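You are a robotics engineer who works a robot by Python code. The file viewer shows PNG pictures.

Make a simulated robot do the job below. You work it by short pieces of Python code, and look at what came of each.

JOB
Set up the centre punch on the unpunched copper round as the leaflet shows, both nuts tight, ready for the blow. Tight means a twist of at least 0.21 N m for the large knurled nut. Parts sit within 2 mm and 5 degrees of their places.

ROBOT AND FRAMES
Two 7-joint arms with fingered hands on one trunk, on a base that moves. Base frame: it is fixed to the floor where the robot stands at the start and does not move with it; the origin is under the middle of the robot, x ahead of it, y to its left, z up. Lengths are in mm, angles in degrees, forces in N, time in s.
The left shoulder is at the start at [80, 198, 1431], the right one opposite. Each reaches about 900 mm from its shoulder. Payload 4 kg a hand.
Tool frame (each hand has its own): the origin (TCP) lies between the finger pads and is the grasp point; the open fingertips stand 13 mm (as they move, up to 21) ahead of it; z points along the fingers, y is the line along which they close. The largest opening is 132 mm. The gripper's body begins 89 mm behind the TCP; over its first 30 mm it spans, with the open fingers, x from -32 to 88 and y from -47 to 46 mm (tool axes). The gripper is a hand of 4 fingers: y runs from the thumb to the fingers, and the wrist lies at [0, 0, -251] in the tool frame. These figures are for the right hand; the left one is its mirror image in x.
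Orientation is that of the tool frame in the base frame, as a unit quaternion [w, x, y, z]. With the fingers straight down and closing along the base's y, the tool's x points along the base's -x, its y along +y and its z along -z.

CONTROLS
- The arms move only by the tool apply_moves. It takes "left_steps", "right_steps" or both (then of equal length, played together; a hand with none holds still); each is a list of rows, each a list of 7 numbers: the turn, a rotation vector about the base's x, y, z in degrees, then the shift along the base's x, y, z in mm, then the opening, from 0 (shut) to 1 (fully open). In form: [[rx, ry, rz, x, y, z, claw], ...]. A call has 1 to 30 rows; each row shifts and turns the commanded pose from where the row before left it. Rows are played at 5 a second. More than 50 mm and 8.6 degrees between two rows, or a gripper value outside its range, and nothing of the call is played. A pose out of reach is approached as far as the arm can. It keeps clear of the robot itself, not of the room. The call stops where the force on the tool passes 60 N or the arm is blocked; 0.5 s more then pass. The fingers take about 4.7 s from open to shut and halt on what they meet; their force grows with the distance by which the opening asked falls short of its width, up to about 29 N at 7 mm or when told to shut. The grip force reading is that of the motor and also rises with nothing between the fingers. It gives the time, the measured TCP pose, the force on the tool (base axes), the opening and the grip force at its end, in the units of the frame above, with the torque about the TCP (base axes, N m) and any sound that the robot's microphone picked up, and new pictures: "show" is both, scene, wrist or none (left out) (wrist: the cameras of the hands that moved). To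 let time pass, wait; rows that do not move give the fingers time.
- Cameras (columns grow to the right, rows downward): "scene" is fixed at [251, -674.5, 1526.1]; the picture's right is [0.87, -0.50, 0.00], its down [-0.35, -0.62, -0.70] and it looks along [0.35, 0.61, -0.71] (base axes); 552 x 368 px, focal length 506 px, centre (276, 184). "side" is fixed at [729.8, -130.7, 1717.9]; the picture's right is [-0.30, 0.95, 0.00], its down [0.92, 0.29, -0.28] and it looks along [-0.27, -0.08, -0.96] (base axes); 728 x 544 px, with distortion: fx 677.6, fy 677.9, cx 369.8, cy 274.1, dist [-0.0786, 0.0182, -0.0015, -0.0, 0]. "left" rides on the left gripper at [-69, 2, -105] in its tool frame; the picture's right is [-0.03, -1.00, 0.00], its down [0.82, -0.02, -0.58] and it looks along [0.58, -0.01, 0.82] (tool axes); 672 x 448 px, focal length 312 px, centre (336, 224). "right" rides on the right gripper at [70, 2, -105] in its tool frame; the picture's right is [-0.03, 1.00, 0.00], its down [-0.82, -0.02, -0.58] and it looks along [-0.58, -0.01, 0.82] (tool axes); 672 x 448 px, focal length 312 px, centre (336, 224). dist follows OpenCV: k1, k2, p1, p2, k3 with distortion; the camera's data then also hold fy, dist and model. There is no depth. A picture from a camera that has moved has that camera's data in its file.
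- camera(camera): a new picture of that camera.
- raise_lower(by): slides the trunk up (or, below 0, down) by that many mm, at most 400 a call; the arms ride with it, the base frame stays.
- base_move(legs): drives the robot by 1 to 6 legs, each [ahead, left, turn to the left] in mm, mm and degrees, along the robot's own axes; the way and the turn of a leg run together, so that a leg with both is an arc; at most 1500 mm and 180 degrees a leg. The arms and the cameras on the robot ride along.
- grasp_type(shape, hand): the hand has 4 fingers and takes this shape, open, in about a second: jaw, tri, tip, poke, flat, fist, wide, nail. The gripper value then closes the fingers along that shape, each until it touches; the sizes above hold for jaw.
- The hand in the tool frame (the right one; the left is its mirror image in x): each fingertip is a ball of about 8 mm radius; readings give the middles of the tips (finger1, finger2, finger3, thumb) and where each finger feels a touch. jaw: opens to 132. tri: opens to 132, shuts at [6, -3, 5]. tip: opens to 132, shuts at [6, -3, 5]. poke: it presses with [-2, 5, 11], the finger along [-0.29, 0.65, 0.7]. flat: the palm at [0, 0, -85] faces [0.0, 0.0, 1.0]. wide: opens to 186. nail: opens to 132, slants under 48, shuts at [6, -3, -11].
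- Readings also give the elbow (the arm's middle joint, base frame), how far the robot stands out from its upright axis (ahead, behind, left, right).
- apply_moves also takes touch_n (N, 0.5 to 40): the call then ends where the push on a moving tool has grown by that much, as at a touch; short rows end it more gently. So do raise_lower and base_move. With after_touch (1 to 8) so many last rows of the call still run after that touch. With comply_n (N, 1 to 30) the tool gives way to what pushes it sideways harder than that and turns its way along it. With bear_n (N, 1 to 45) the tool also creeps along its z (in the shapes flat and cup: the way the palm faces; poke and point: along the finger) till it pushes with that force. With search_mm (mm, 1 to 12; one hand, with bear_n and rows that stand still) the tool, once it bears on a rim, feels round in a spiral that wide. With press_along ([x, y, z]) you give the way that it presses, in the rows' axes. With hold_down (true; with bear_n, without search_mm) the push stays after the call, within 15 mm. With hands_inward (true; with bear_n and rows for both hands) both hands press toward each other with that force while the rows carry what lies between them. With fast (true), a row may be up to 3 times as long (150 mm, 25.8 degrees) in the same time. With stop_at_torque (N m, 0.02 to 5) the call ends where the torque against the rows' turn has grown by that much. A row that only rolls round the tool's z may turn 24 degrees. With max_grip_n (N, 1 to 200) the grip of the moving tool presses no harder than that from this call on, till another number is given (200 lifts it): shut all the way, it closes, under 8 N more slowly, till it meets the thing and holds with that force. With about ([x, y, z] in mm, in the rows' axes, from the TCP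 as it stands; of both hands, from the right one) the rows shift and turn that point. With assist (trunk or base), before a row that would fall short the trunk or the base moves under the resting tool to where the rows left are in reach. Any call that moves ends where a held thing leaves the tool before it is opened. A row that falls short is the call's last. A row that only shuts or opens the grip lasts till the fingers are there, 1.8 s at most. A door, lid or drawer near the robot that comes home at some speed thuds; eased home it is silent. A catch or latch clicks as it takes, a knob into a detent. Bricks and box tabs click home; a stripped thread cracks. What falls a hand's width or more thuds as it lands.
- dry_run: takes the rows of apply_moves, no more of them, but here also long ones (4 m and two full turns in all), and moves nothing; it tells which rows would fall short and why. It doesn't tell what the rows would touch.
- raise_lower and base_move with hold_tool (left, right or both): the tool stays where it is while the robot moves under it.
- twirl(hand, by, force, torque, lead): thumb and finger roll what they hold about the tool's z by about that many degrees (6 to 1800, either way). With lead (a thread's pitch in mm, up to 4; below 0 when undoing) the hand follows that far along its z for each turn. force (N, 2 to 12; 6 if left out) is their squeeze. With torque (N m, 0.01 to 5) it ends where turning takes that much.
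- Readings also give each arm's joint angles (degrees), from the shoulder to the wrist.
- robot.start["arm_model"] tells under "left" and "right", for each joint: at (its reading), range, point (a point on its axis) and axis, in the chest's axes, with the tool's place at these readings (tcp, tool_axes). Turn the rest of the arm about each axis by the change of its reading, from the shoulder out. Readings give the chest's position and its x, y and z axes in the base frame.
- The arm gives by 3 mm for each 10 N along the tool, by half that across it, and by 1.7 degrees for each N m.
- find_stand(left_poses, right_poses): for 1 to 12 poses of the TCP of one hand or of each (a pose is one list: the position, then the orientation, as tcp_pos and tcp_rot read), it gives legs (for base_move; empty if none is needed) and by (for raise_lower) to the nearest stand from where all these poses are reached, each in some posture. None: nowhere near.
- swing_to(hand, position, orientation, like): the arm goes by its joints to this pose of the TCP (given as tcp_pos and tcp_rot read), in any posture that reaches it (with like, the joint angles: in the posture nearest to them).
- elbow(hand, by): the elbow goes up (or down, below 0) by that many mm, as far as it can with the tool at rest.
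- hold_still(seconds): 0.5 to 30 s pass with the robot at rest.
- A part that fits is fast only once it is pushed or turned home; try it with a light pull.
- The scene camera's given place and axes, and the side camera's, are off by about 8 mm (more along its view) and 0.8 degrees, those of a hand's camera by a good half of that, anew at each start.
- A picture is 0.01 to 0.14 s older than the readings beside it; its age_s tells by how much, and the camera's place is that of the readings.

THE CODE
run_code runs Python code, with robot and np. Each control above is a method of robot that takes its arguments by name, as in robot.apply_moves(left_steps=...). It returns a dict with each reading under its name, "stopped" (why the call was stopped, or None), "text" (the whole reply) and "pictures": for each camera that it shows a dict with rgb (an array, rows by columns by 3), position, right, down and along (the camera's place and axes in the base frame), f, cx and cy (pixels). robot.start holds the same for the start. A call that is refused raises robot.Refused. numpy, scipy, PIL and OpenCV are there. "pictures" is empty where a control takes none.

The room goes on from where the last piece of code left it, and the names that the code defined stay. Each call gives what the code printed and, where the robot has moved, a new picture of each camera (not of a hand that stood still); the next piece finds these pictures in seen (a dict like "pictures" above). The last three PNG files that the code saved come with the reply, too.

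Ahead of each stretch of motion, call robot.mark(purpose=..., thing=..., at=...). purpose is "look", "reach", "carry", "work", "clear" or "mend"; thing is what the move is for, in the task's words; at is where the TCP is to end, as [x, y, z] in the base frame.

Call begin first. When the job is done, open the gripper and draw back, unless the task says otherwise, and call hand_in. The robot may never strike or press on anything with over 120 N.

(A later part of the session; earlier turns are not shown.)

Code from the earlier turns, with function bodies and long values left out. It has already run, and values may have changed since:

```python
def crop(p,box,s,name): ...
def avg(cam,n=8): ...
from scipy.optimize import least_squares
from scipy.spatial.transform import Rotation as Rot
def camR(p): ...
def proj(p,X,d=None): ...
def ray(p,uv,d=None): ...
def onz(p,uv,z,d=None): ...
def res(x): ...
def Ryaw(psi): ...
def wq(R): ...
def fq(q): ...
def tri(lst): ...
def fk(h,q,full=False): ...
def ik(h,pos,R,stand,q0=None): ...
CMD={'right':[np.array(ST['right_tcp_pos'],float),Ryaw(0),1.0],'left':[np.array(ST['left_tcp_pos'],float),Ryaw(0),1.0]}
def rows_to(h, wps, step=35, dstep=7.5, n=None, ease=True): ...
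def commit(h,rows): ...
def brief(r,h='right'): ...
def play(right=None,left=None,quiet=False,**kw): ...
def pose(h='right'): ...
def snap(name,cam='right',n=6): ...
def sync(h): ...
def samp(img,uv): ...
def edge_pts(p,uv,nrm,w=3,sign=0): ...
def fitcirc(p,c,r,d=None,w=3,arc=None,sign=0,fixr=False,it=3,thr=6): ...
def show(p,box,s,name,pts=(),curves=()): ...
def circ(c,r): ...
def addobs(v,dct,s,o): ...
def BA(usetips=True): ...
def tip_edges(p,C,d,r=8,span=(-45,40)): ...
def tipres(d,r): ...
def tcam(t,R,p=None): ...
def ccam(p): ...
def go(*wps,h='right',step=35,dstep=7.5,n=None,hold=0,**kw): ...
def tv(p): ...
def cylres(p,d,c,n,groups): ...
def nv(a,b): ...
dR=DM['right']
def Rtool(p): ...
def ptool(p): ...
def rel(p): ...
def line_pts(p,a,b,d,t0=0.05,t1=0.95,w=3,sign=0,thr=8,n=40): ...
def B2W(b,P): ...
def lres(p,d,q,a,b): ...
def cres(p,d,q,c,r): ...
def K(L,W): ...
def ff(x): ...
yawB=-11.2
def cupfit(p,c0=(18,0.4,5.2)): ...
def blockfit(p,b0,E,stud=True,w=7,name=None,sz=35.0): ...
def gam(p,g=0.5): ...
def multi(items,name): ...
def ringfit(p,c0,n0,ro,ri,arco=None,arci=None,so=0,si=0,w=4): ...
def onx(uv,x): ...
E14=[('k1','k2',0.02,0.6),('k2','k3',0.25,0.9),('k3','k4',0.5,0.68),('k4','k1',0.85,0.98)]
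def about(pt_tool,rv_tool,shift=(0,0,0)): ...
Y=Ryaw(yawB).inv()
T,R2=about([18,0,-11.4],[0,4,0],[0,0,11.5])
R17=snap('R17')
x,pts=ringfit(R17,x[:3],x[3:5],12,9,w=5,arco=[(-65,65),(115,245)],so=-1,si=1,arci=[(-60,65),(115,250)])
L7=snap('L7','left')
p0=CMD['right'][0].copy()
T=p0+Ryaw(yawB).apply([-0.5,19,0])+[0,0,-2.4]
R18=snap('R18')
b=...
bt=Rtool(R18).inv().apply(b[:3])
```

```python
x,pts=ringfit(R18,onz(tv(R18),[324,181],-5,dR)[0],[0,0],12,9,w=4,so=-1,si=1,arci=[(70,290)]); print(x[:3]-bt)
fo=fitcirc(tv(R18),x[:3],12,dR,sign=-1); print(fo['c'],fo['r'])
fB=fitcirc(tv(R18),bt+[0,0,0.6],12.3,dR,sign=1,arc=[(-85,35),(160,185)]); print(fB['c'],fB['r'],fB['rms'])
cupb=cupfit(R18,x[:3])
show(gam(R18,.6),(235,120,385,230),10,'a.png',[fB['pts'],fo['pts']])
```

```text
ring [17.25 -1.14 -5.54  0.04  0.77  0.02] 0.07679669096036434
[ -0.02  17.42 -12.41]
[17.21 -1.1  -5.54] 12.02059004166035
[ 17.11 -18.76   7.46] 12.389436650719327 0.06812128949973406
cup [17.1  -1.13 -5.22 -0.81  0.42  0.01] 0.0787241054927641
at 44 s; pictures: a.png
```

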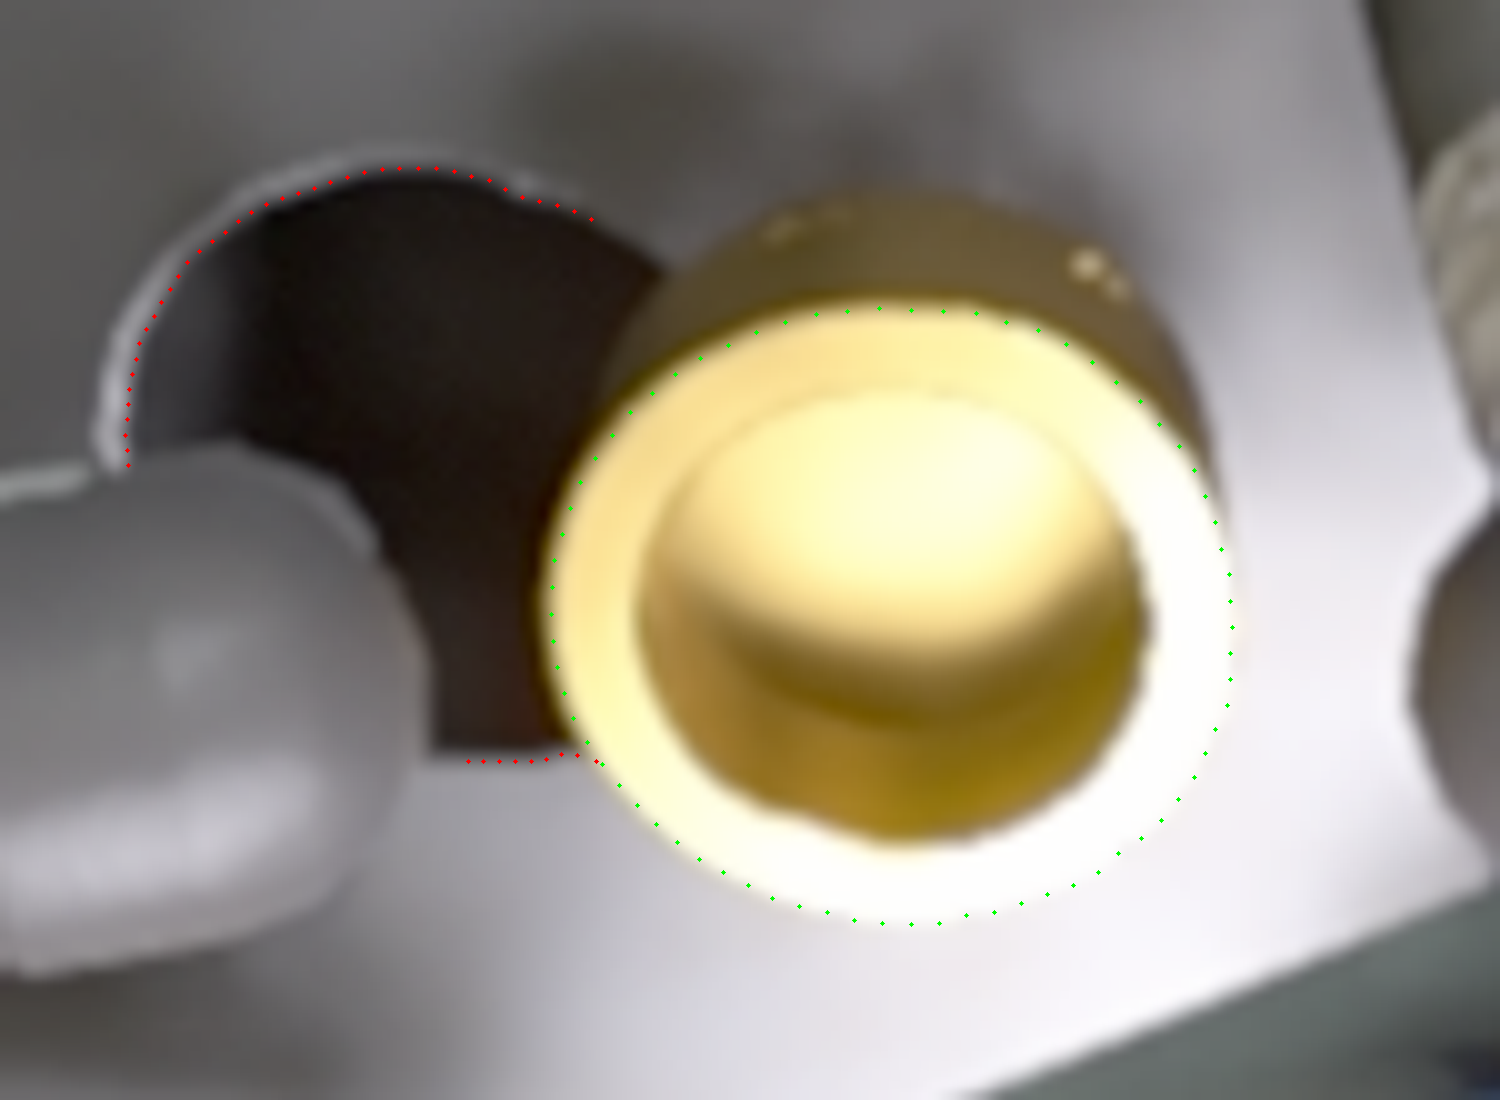

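```python
T=CMD['right'][0]+Ryaw(yawB).apply([-0.8,-0.9,0])+[0,0,0.2]
robot.mark(purpose='mend',thing='brass slug cup',at=T.tolist())
rows=rows_to('right',[(T,None,0.22)],n=2)+[[0,0,0,0,0,0,0.09]]*5
r=play(right=rows,max_grip_n=3.5)
R19=snap('R19')
E18=[('k1','k2',0.05,0.6),('k2','k3',0.25,0.7),('k3','k4',0.4,0.5),('k4','k1',0.85,0.98)]
b=blockfit(R19,b,E18,w=7); bt=Rtool(R19).inv().apply(b[:3]); print(bt)
def cupfit(p,c0,h=12):
    t=tv(p); fo=fitcirc(t,c0,12,dR,sign=-1,arc=[(-60,60),(125,235)],w=4); fi=fitcirc(t,fo['c'],9,dR,sign=1,arc=[(115,245)]); fb=fitcirc(t,fo['c']+[0,0,11.3],12,dR,arc=[(-45,45)],fixr=True,w=3)
    s=least_squares(lambda x:np.r_[cylres(t,dR,x[:3],nv(x[3],x[4]),[(fo['pts'],12+x[5],0),(fi['pts'],9-x[5],0),(fb['pts'],12,11.3)])],[*c0,0,0,0],loss='soft_l1',f_scale=.1); print('cup',s.x,np.median(abs(s.fun)),'flat fit',fo['c'],fo['r'],fb['c'])
    return s.x[:3]+12*nv(*s.x[3:5])
cupb=cupfit(R19,[18,0,-5]); print(cupb)
multi([(gam(R19,.7),(235,120,385,235),9)],'a.png')
```

```text
clock: 46.3
right_tcp_pos: [531.8, 35.5, 790.3]
right_tcp_rot: [0.0, 0.096, 0.995, 0.0]
right_ft_force: [0.2, -0.9, 2.1]
right_mean force: [-0.07, 0.18, 1.63]
right_torque: [0.01, 0.03, -0.01]
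right_gripper_width: 14.7
right_grasp_force: 4.1
right_shape: nail
right_fingertips: [[17.4, 15.6, -11.4], [-17.8, 11.3, -11.3], [-17.8, -10.8, -11.5], [17.9, -17.2, -10.9]]
right_touch: [[18.7, 11.2, -4.2], -, -, [17.1, -12.2, -4.5]]
right_joint angles: [-27.3, 10.8, 54.1, 33.6, 42.1, -122.2, -9.5]
right joints allow a turn about the tool's z of: [190.0, -170.0]
chest position: [2.1, 1.4, 1235.2]
stops so far: 1
block [-20.46 -13.91  -6.85 104.34] 0.16150650484101328 [38, 40, 38, 40] abs [511.77  21.21 783.05] cmd [511.86  21.36 782.72]
[ 17.41 -17.57   6.87]
cup [16.96 -0.68 -4.98 -0.43  0.31  0.1 ] 0.04477492206170375 flat fit [16.97 -0.67 -5.  ] 12.132994260060494 [16.89 -0.77  6.3 ]
[16.87 -0.62  7.02]
at 46 s; pictures: scene, right, side, a.png
```

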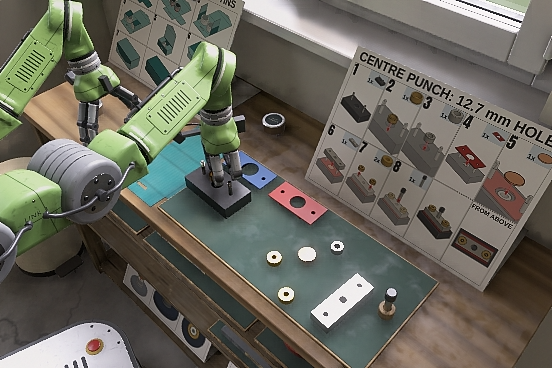

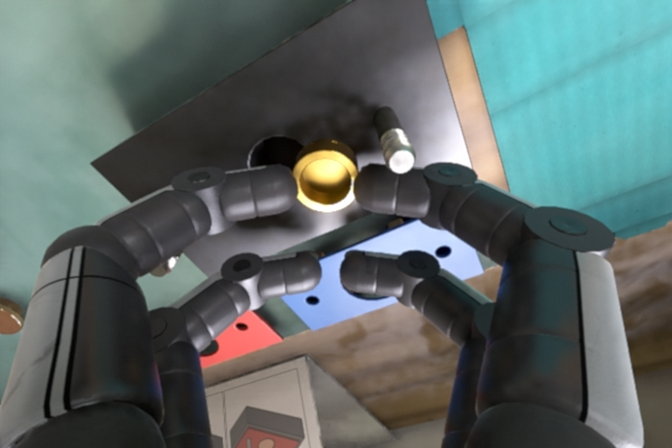

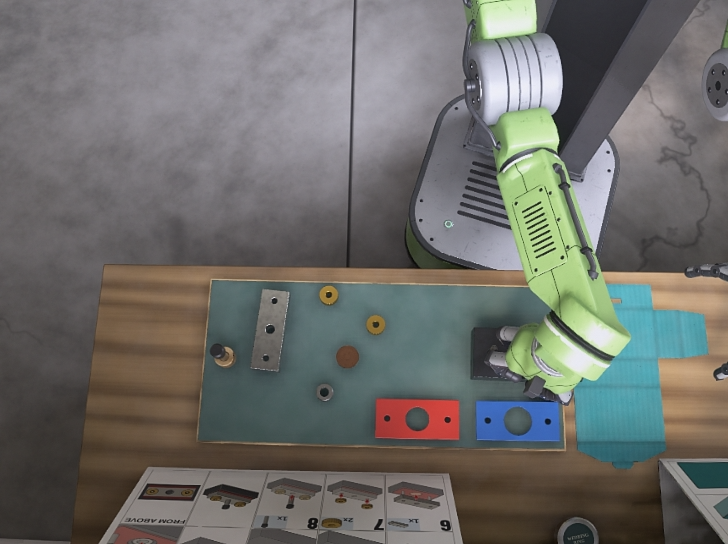

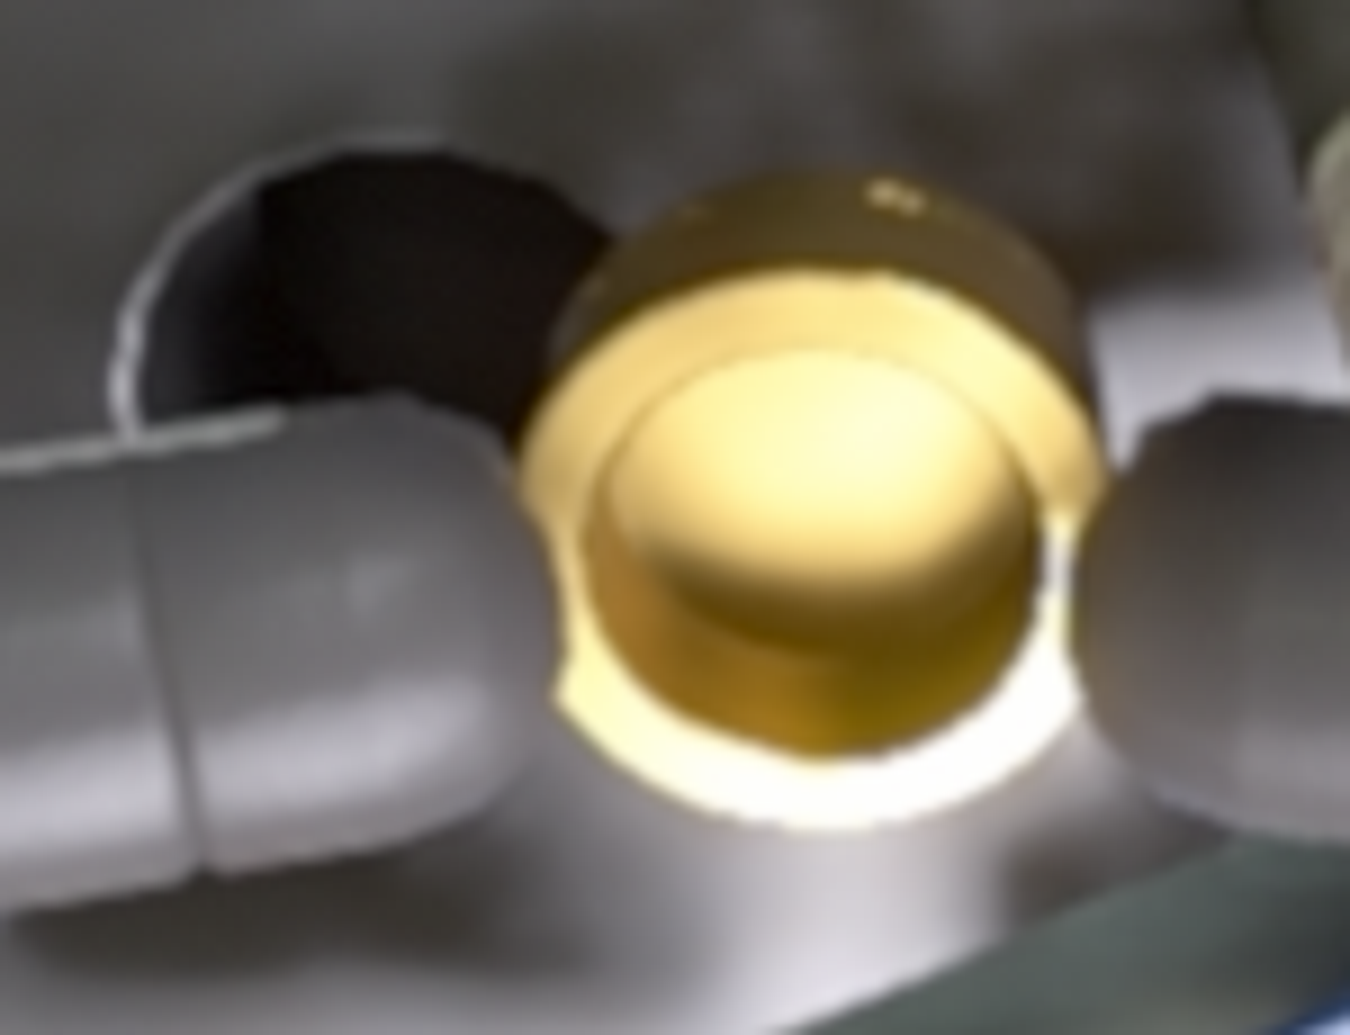

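```python
def cupstate(name,b,c0,E=E14,pic=True):
    p=snap(name); b=blockfit(p,b,E,w=8); bt=Rtool(p).inv().apply(b[:3]); cb=cupfit(p,c0); print('bore',bt,'cup bottom',cb,'bore-cup',bt-cb)
    if pic: L=snap('Lx','left'); multi([(gam(p,.6),(270,120,380,230),7),(gam(L,.7),(295,340,365,400),11)],'b.png')
    return p,b,bt,cb
p0=CMD['right'][0].copy(); T=p0+Ryaw(yawB).apply([bt[0]-cupb[0],bt[1]-cupb[1],0])+[0,0,2.2]
robot.mark(purpose='carry',thing='brass slug cup',at=(T-[0,0,10]).tolist())
r=go((p0+[0,0,2.2],None,None),n=2)
p,b,bt,cb=cupstate('R20',b-[0,0,1.5,0],[17,-0.7,-5],E18)
```

```text
clock: 47.0
right_tcp_pos: [530.5, 35.9, 792.2]
right_tcp_rot: [0.0, 0.096, 0.995, 0.0]
right_ft_force: [-0.6, -0.7, -0.4]
right_torque: [0.0, -0.02, -0.02]
right_gripper_width: 14.4
right_grasp_force: 3.2
right_shape: nail
right_fingertips: [[17.4, 15.6, -11.4], [-17.8, 11.3, -11.3], [-17.8, -10.8, -11.5], [18.2, -18.2, -9.9]]
right_touch: [[18.7, 12.0, -4.0], -, -, [16.5, -12.8, -2.1]]
right_joint angles: [-27.3, 10.6, 54.5, 33.7, 42.2, -122.5, -9.4]
right joints allow a turn about the tool's z of: [190.0, -170.0]
chest position: [2.4, 1.4, 1235.1]
stops so far: 1
block [-20.09 -13.8   -8.18 104.19] 0.1890573571398155 [35, 40, 40, 40] abs [511.02  21.57 783.09] cmd [512.23  21.47 783.6 ]
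cup [17.13 -0.8  -4.81 -1.52  2.17  0.07] 0.052116586227990425 flat fit [17.21 -0.73 -5.  ] 12.169321565464953 [16.97 -0.41  6.3 ]
bore [ 17.07 -17.38   8.19] cup bottom [16.82 -0.34  7.18] bore-cup [  0.26 -17.04   1.01]
at 47 s; pictures: scene, side, b.png
```

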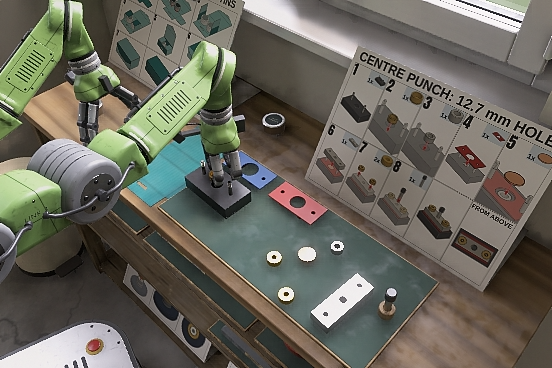

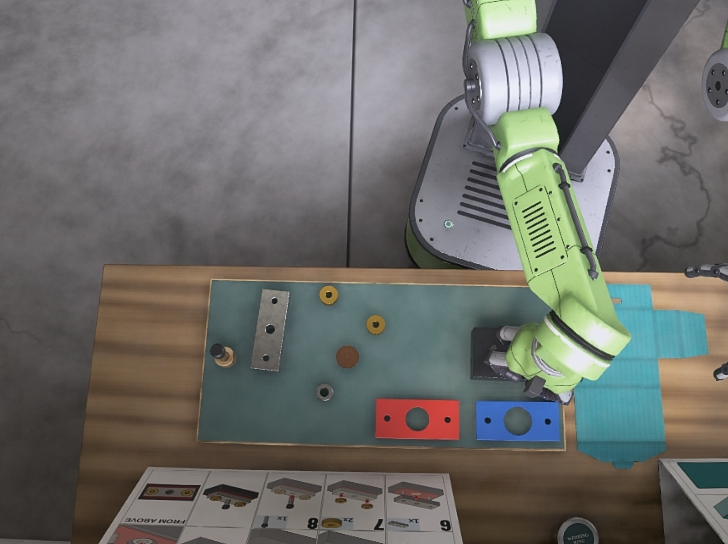

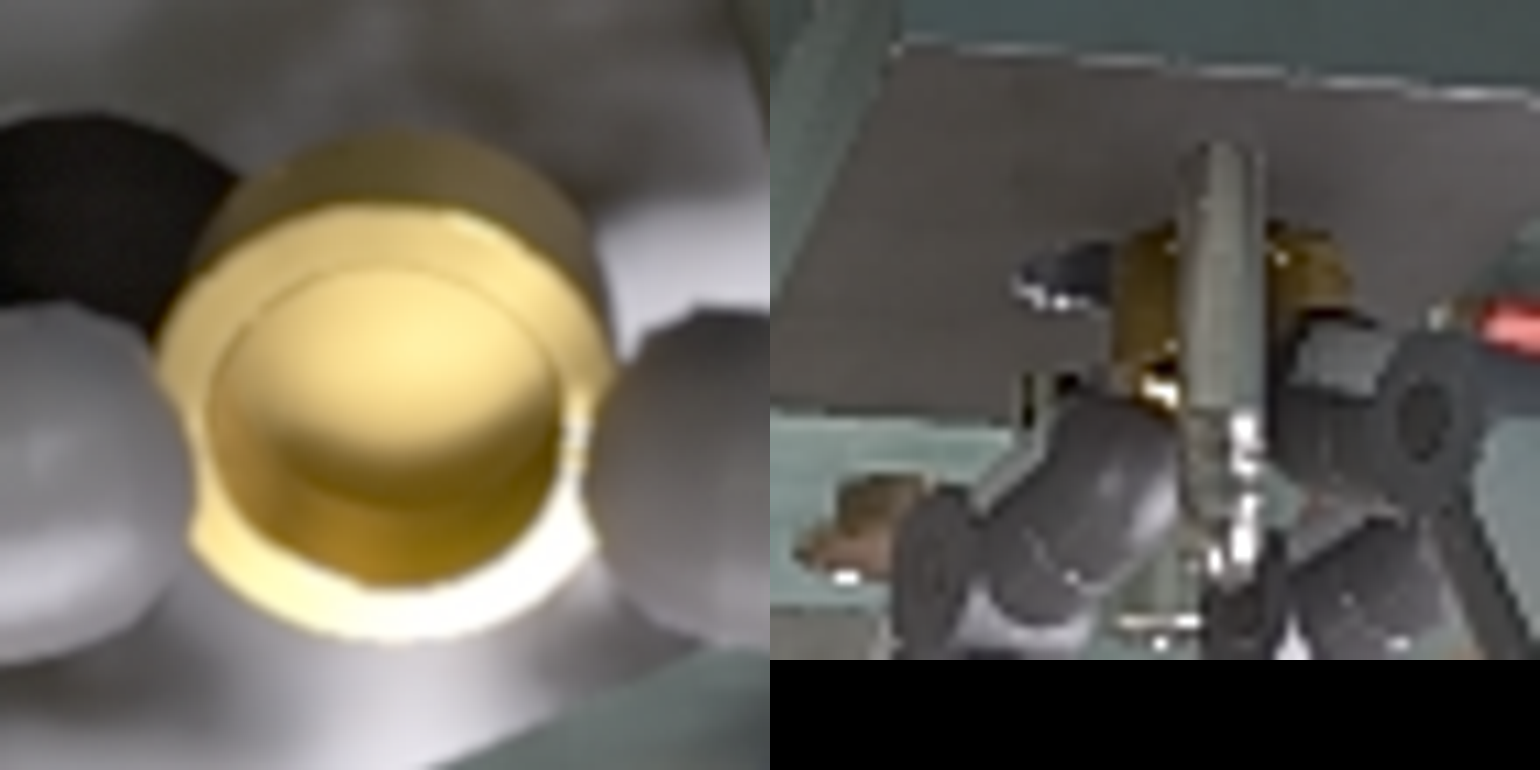

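```python
def mv(dt,dz=0,n=None,step=5,claw=None,hold=0,R=None,**kw):
    # shift in upright tool axes of the present heading
    p0,Rc,_=CMD['right']; ex=Rc.apply([1,0,0]); ex[2]=0; ex/=np.linalg.norm(ex); ey=np.cross([0,0,-1],ex)
    d=dt[0]*ex+dt[1]*ey+[0,0,dz]; r=go((p0+d,R,claw),n=n,step=step,hold=hold,**kw); return d,r
d,r=mv([0.5,-17.0],0.4,n=5,hold=1)
p,b,bt,cb=cupstate('R21',b-np.r_[d,0],[17,-0.7,-5])
```

```text
clock: 48.3
right_tcp_pos: [527.7, 19.1, 793.7]
right_tcp_rot: [0.001, 0.096, 0.995, 0.001]
right_ft_force: [-0.5, -0.3, -0.7]
right_torque: [0.01, 0.01, 0.06]
right_gripper_width: 14.4
right_grasp_force: 3.5
right_shape: nail
right_fingertips: [[17.4, 15.6, -11.4], [-17.8, 11.3, -11.3], [-17.8, -10.8, -11.5], [18.2, -18.2, -9.9]]
right_touch: [[19.3, 11.0, -3.3], -, -, [16.0, -12.7, -2.9]]
right_joint angles: [-25.8, 7.4, 57.0, 35.4, 43.0, -123.8, -10.0]
right joints allow a turn about the tool's z of: [190.0, -170.0]
chest position: [2.3, 1.2, 1235.2]
stops so far: 1
block [-16.95   2.04  -9.92 104.02] 0.1420754407214864 [25, 40, 40, 40] abs [511.09  20.67 783.03] cmd [511.58  20.73 782.25]
cup [17.29 -0.78 -5.14 -0.91  2.02  0.06] 0.049316839647829624 flat fit [17.21 -0.7  -5.  ] 12.152926138078637 [17.12 -0.5   6.3 ]
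bore [17.04 -1.24  9.9 ] cup bottom [17.1  -0.36  6.85] bore-cup [-0.06 -0.88  3.05]
at 48 s; pictures: scene, right, side, b.png
```

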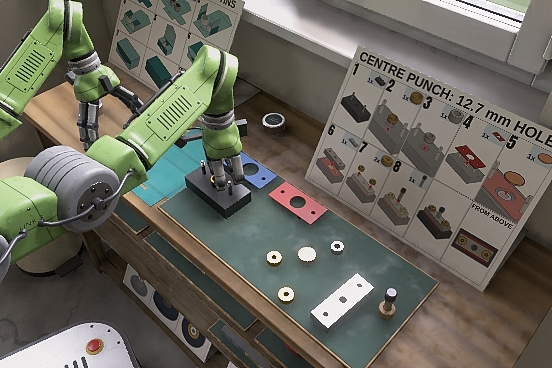

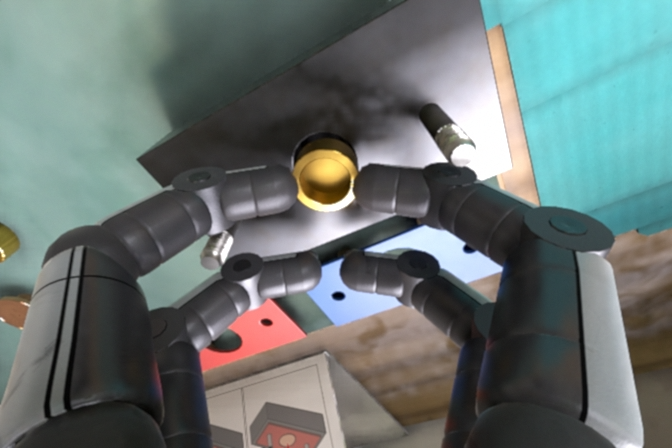

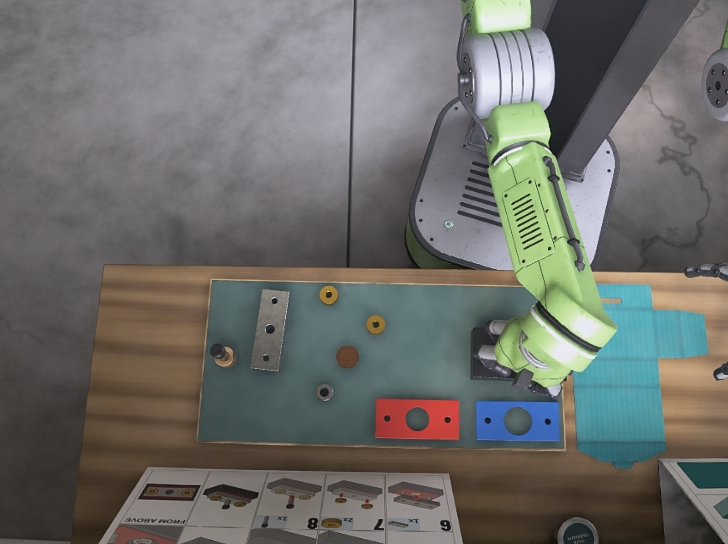

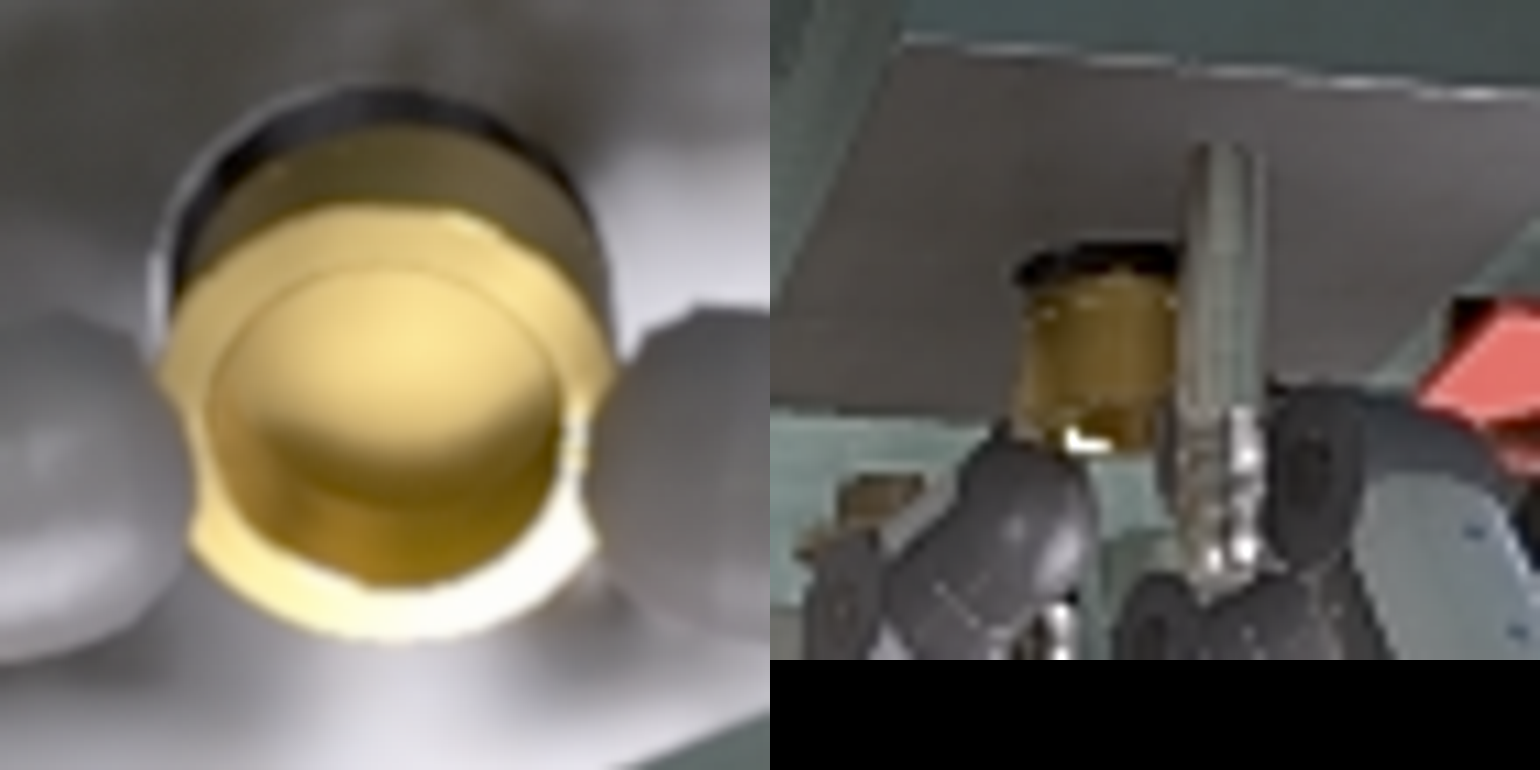

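```python
d,r=mv([-0.1,-0.8],-2.2,n=3,hold=1,quiet=True)
p,b,bt,cb=cupstate('R22',b-np.r_[d,0],[17,-0.7,-5]); e=bt-cb
if np.hypot(*e[:2])<0.45:
    d,r=mv(0.7*e[:2],-e[2]-1.8,n=4,hold=2)
    p,b,bt,cb=cupstate('R23',b-np.r_[d,0],[17,-0.7,-5])
```

```text
block [-15.82   3.7   -7.96 104.03] 0.14502947406165093 [29, 40, 40, 40] abs [511.55  21.1  783.2 ] cmd [512.65  21.58 782.02]
cup [17.27 -0.77 -5.05 -1.21  2.04  0.05] 0.06004552266102259 flat fit [17.22 -0.71 -5.  ] 12.143435370892625 [17.08 -0.4   6.3 ]
bore [16.24  0.62  7.95] cup bottom [17.02 -0.34  6.94] bore-cup [-0.78  0.96  1.01]
at 49 s; pictures: scene, side, b.png
```

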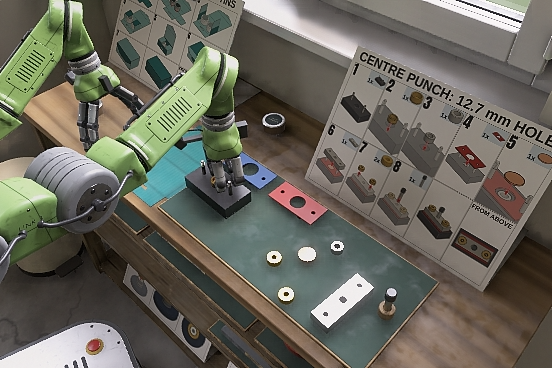

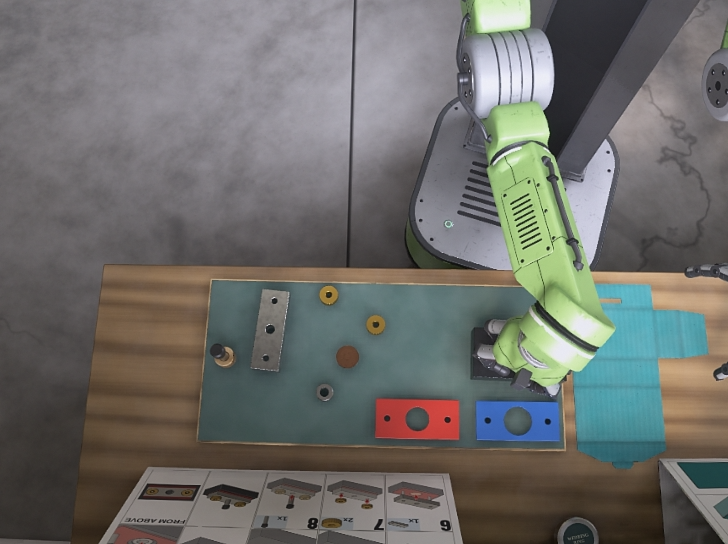

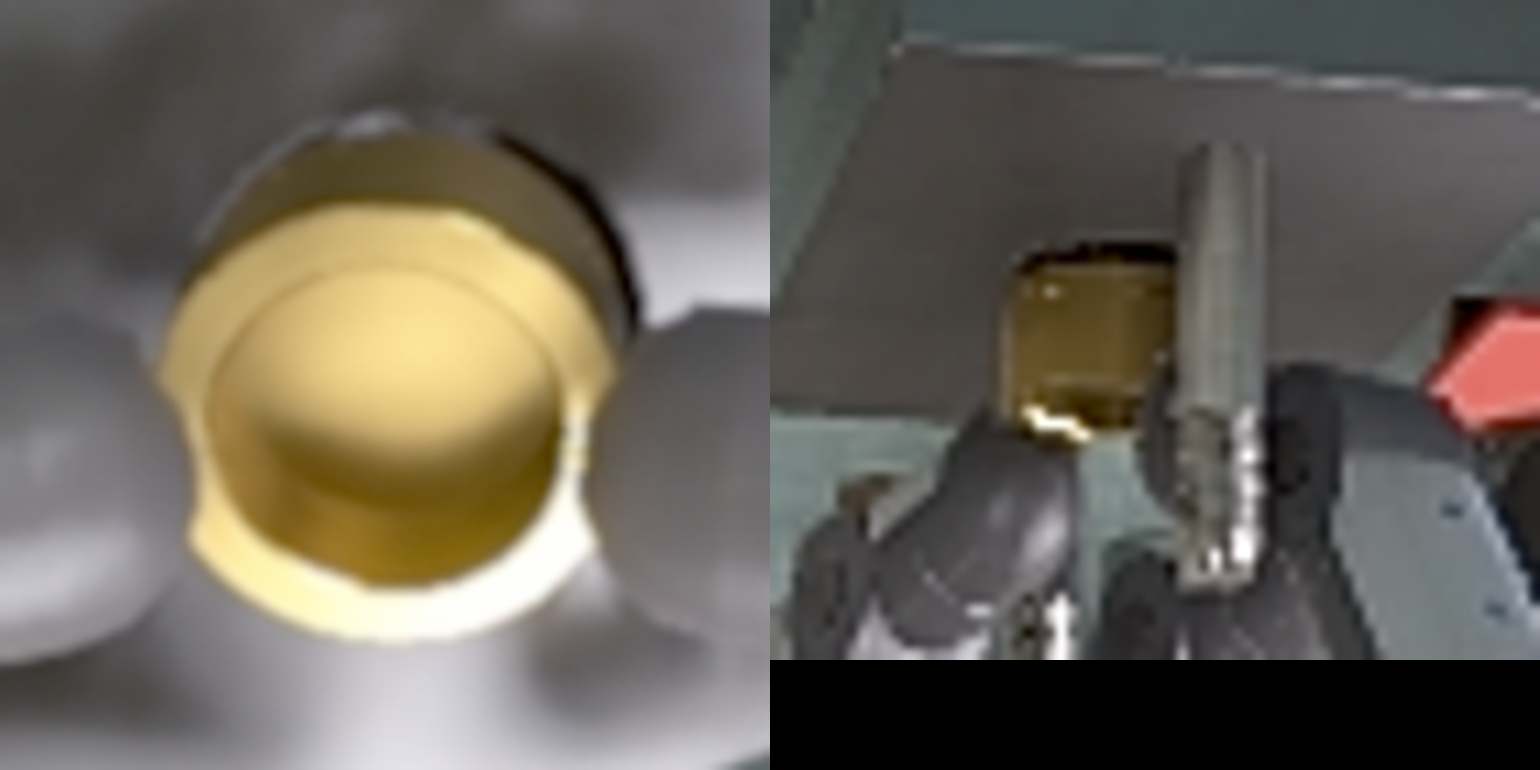

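```python
def pivot_wp(P,R,pt): return (np.array(P)-R.apply(pt),R,None)
BC=np.array([511.9,21.1,782.2])   # the bore's mouth in commanded coordinates
U=Ryaw(yawB); Rt=U*Rot.from_euler('y',-4.5,degrees=True); low=U.apply([np.cos(np.radians(-20)),np.sin(np.radians(-20)),0])
robot.mark(purpose='carry',thing='brass slug cup',at=(BC-U.apply(cb)-[0,0,8.5]).tolist())
def wprows(wps,h='right'):
    sv=list(CMD[h]); rows=[]
    for w in wps:
        rr=rows_to(h,[w],n=1); commit(h,rr); rows+=rr
    CMD[h]=sv; return rows
Rh=U*Rot.from_euler('y',-2.5,degrees=True)
W=[pivot_wp(BC-0.6*low+[0,0,1.6],Rh,cb),pivot_wp(BC-1.3*low+[0,0,1.2],Rt,cb),pivot_wp(BC-1.2*low+[0,0,0.3],Rt,cb),pivot_wp(BC-0.7*low+[0,0,-0.2],Rt,cb),pivot_wp(BC+0.1*low+[0,0,-0.5],Rt,cb),pivot_wp(BC+0.7*low+[0,0,-0.9],Rt,cb),pivot_wp(BC+0.7*low+[0,0,-1.6],Rt,cb),pivot_wp(BC+0.5*low+[0,0,-2.3],Rt,cb)]
p0=CMD['right'][0].copy(); r=play(right=wprows(W)); d=CMD['right'][0]-p0
p,b,bt,cb2=cupstate('R24',b-np.r_[d,0],[17,-0.7,-5])
```

```text
clock: 50.9
right_tcp_pos: [526.8, 17.4, 788.5]
right_tcp_rot: [0.04, 0.095, 0.995, -0.004]
right_ft_force: [0.0, 0.7, 0.0]
right_torque: [-0.04, -0.01, 0.0]
right_gripper_width: 14.4
right_grasp_force: 3.6
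right_shape: nail
right_fingertips: [[17.4, 15.6, -11.4], [-17.8, 11.3, -11.3], [-17.8, -10.8, -11.5], [18.6, -17.0, -10.5]]
right_touch: [[18.7, 10.6, -4.3], -, -, [16.2, -13.0, -3.2]]
right_joint angles: [-27.2, 2.6, 58.1, 40.6, 38.3, -120.5, -11.0]
right joints allow a turn about the tool's z of: [190.0, -170.0]
chest position: [2.4, 1.3, 1235.2]
stops so far: 1
block [-15.33   2.77  -6.22 104.16] 0.3202364972234215 [31, 40, 40, 40] abs [511.88  20.56 782.96] cmd [512.25  20.94 781.93]
cup [16.1  -0.78 -3.09 -3.04  3.1   0.06] 0.06688199502166992 flat fit [17.06 -0.62 -5.  ] 12.060350431566167 [16.3  -0.09  6.3 ]
bore [16.02 -0.18  4.97] cup bottom [15.47 -0.13  8.87] bore-cup [ 0.55 -0.05 -3.91]
at 51 s; pictures: scene, right, side, b.png
```

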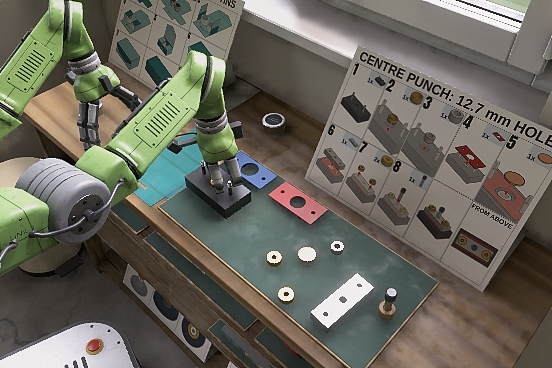

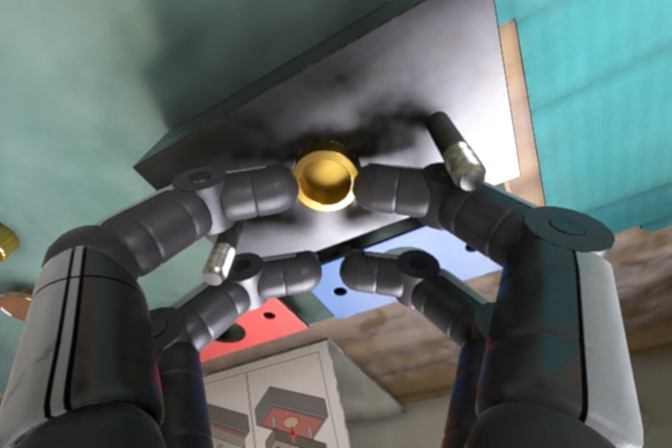

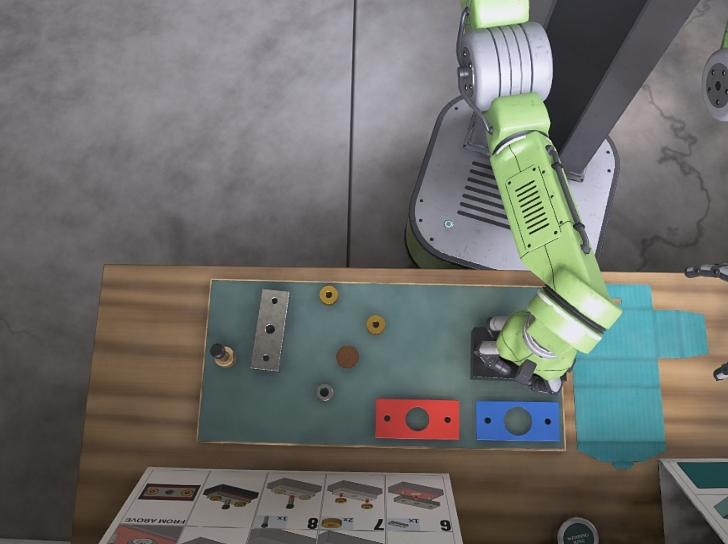

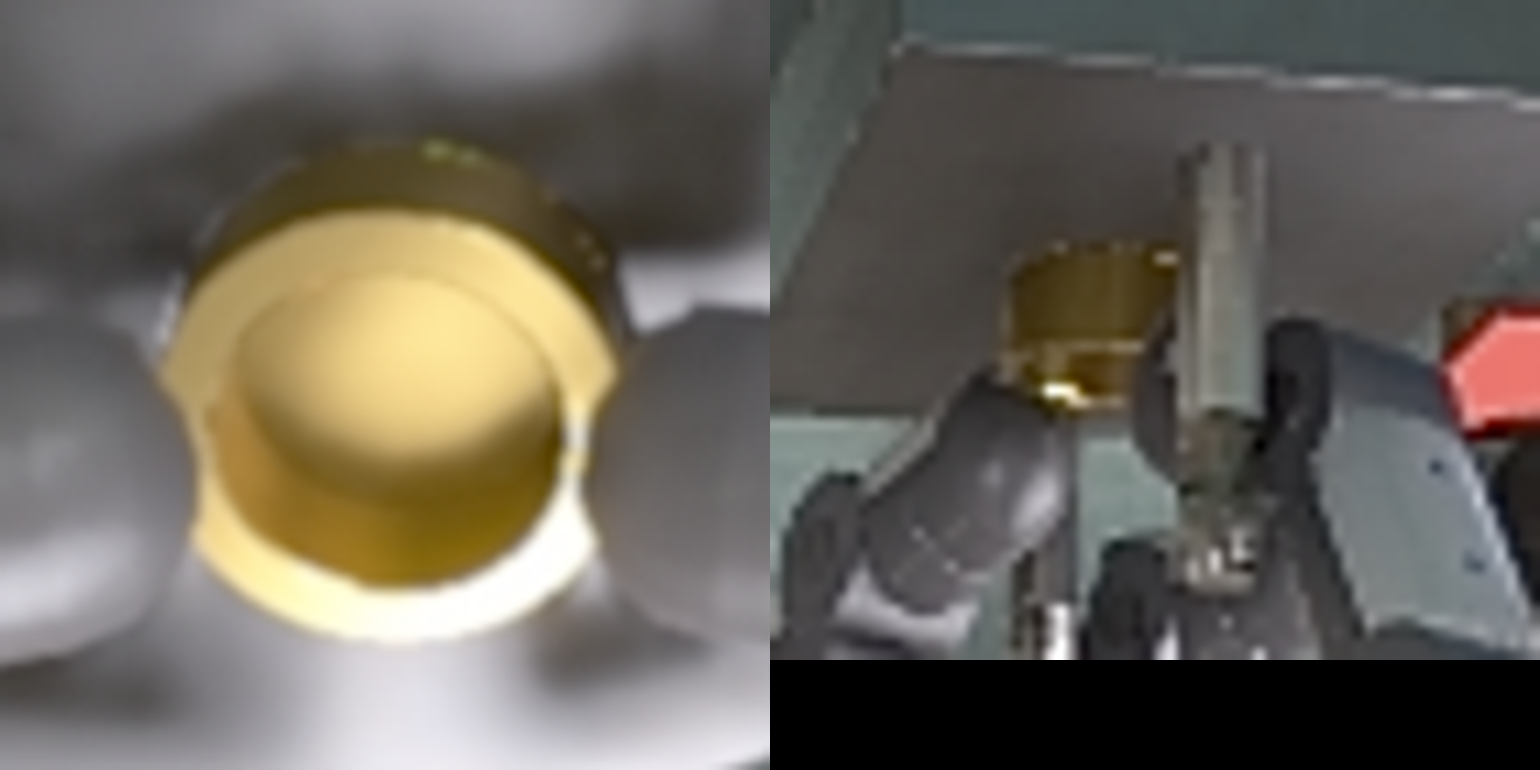

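```python
def Ry(a): return U*Rot.from_euler('y',a,degrees=True)
W=[pivot_wp(BC+0.5*low+[0,0,-2.6],Ry(-3),cb),pivot_wp(BC+0.4*low+[0,0,-3.1],Ry(-1.5),cb),pivot_wp(BC+0.2*low+[0,0,-3.8],Ry(0),cb),pivot_wp(BC+0.0*low+[0,0,-4.8],Ry(0),cb)]
p0=CMD['right'][0].copy(); r=play(right=wprows(W)); d=CMD['right'][0]-p0
p,b,bt,cb2=cupstate('R25',b-np.r_[d,0],[17,-0.7,-5])
```

```text
clock: 52.0
right_tcp_pos: [527.3, 18.4, 785.9]
right_tcp_rot: [0.0, 0.096, 0.995, 0.0]
right_ft_force: [0.6, -0.9, -0.1]
right_torque: [0.01, -0.02, 0.0]
right_gripper_width: 14.3
right_grasp_force: 3.4
right_shape: nail
right_fingertips: [[17.4, 15.6, -11.4], [-17.8, 11.3, -11.3], [-17.8, -10.8, -11.5], [18.6, -17.0, -10.5]]
right_touch: [[18.4, 11.1, -4.6], -, -, [17.2, -13.1, -3.1]]
right_joint angles: [-25.8, 7.4, 56.1, 35.3, 42.2, -122.4, -10.9]
right joints allow a turn about the tool's z of: [190.0, -170.0]
chest position: [2.4, 1.3, 1235.2]
stops so far: 1
block [-16.37   2.76  -1.91 104.13] 0.18342342308411014 [29, 40, 40, 40] abs [512.15  20.63 783.67] cmd [512.29  20.89 782.42]
cup [15.65 -0.91 -1.9  -5.76  1.35  0.03] 0.09448770275356111 flat fit [17.16 -0.73 -5.  ] 12.07832276243653 [15.93 -0.63  6.3 ]
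bore [16.6  -0.42  1.92] cup bottom [14.44 -0.62 10.04] bore-cup [ 2.15  0.2  -8.12]
at 52 s; pictures: scene, right, side, b.png
```

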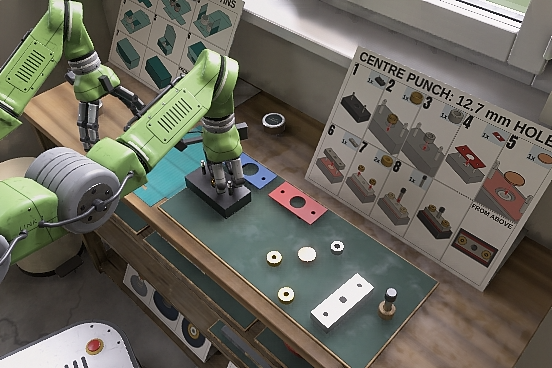

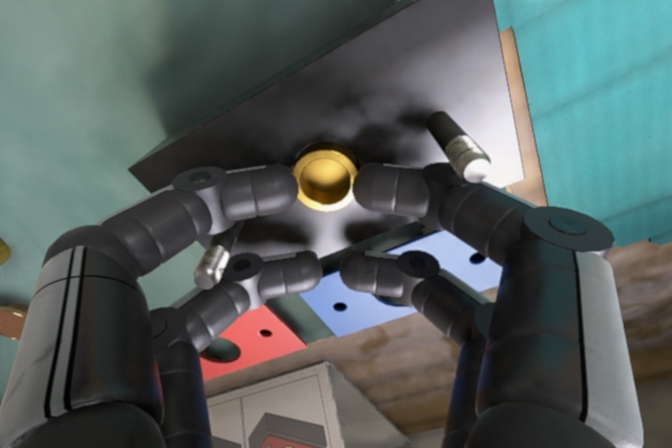

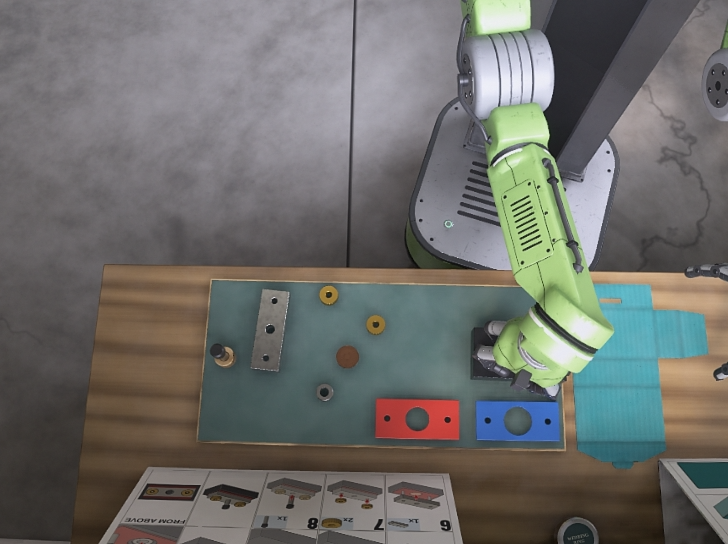

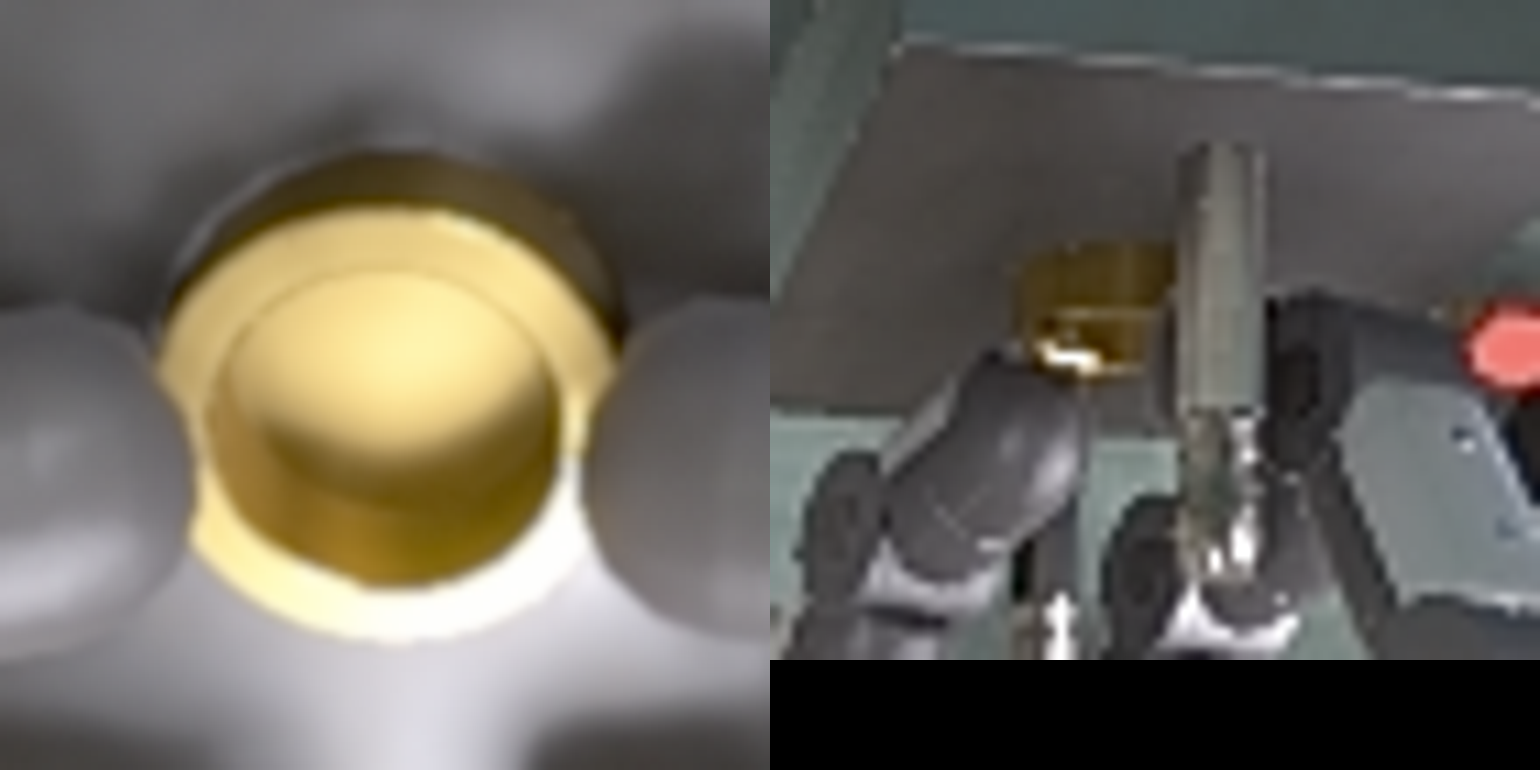

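```python
d,r=mv([-0.2,0],-2.7,n=2,quiet=True)
robot.mark(purpose='clear',thing='brass slug cup',at=(CMD['right'][0]+[0,0,1]).tolist())
r=play(right=[[0,0,0,0,0,0,0.18],[0,0,0,0,0,1,0.26]])
R26=snap('R26'); L=snap('Lx','left'); multi([(gam(R26,.5),(270,120,380,230),7),(gam(L,.7),(295,340,365,400),11)],'b.png')
```

```text
clock: 54.3
right_tcp_pos: [527.3, 18.1, 784.6]
right_tcp_rot: [0.0, 0.096, 0.995, 0.0]
right_ft_force: [0.0, 0.7, 0.5]
right_torque: [0.03, -0.01, -0.01]
right_gripper_width: 32.4
right_grasp_force: 0.1
right_shape: nail
right_fingertips: [[17.3, 25.0, -11.0], [-18.2, 25.1, -10.6], [-18.4, -25.1, -10.8], [18.2, -25.0, -11.0]]
right_joint angles: [-25.8, 7.5, 55.9, 35.3, 42.0, -122.2, -11.1]
right joints allow a turn about the tool's z of: [190.0, -170.0]
chest position: [2.4, 1.3, 1235.2]
stops so far: 1
at 54 s; pictures: scene, right, side, b.png
```

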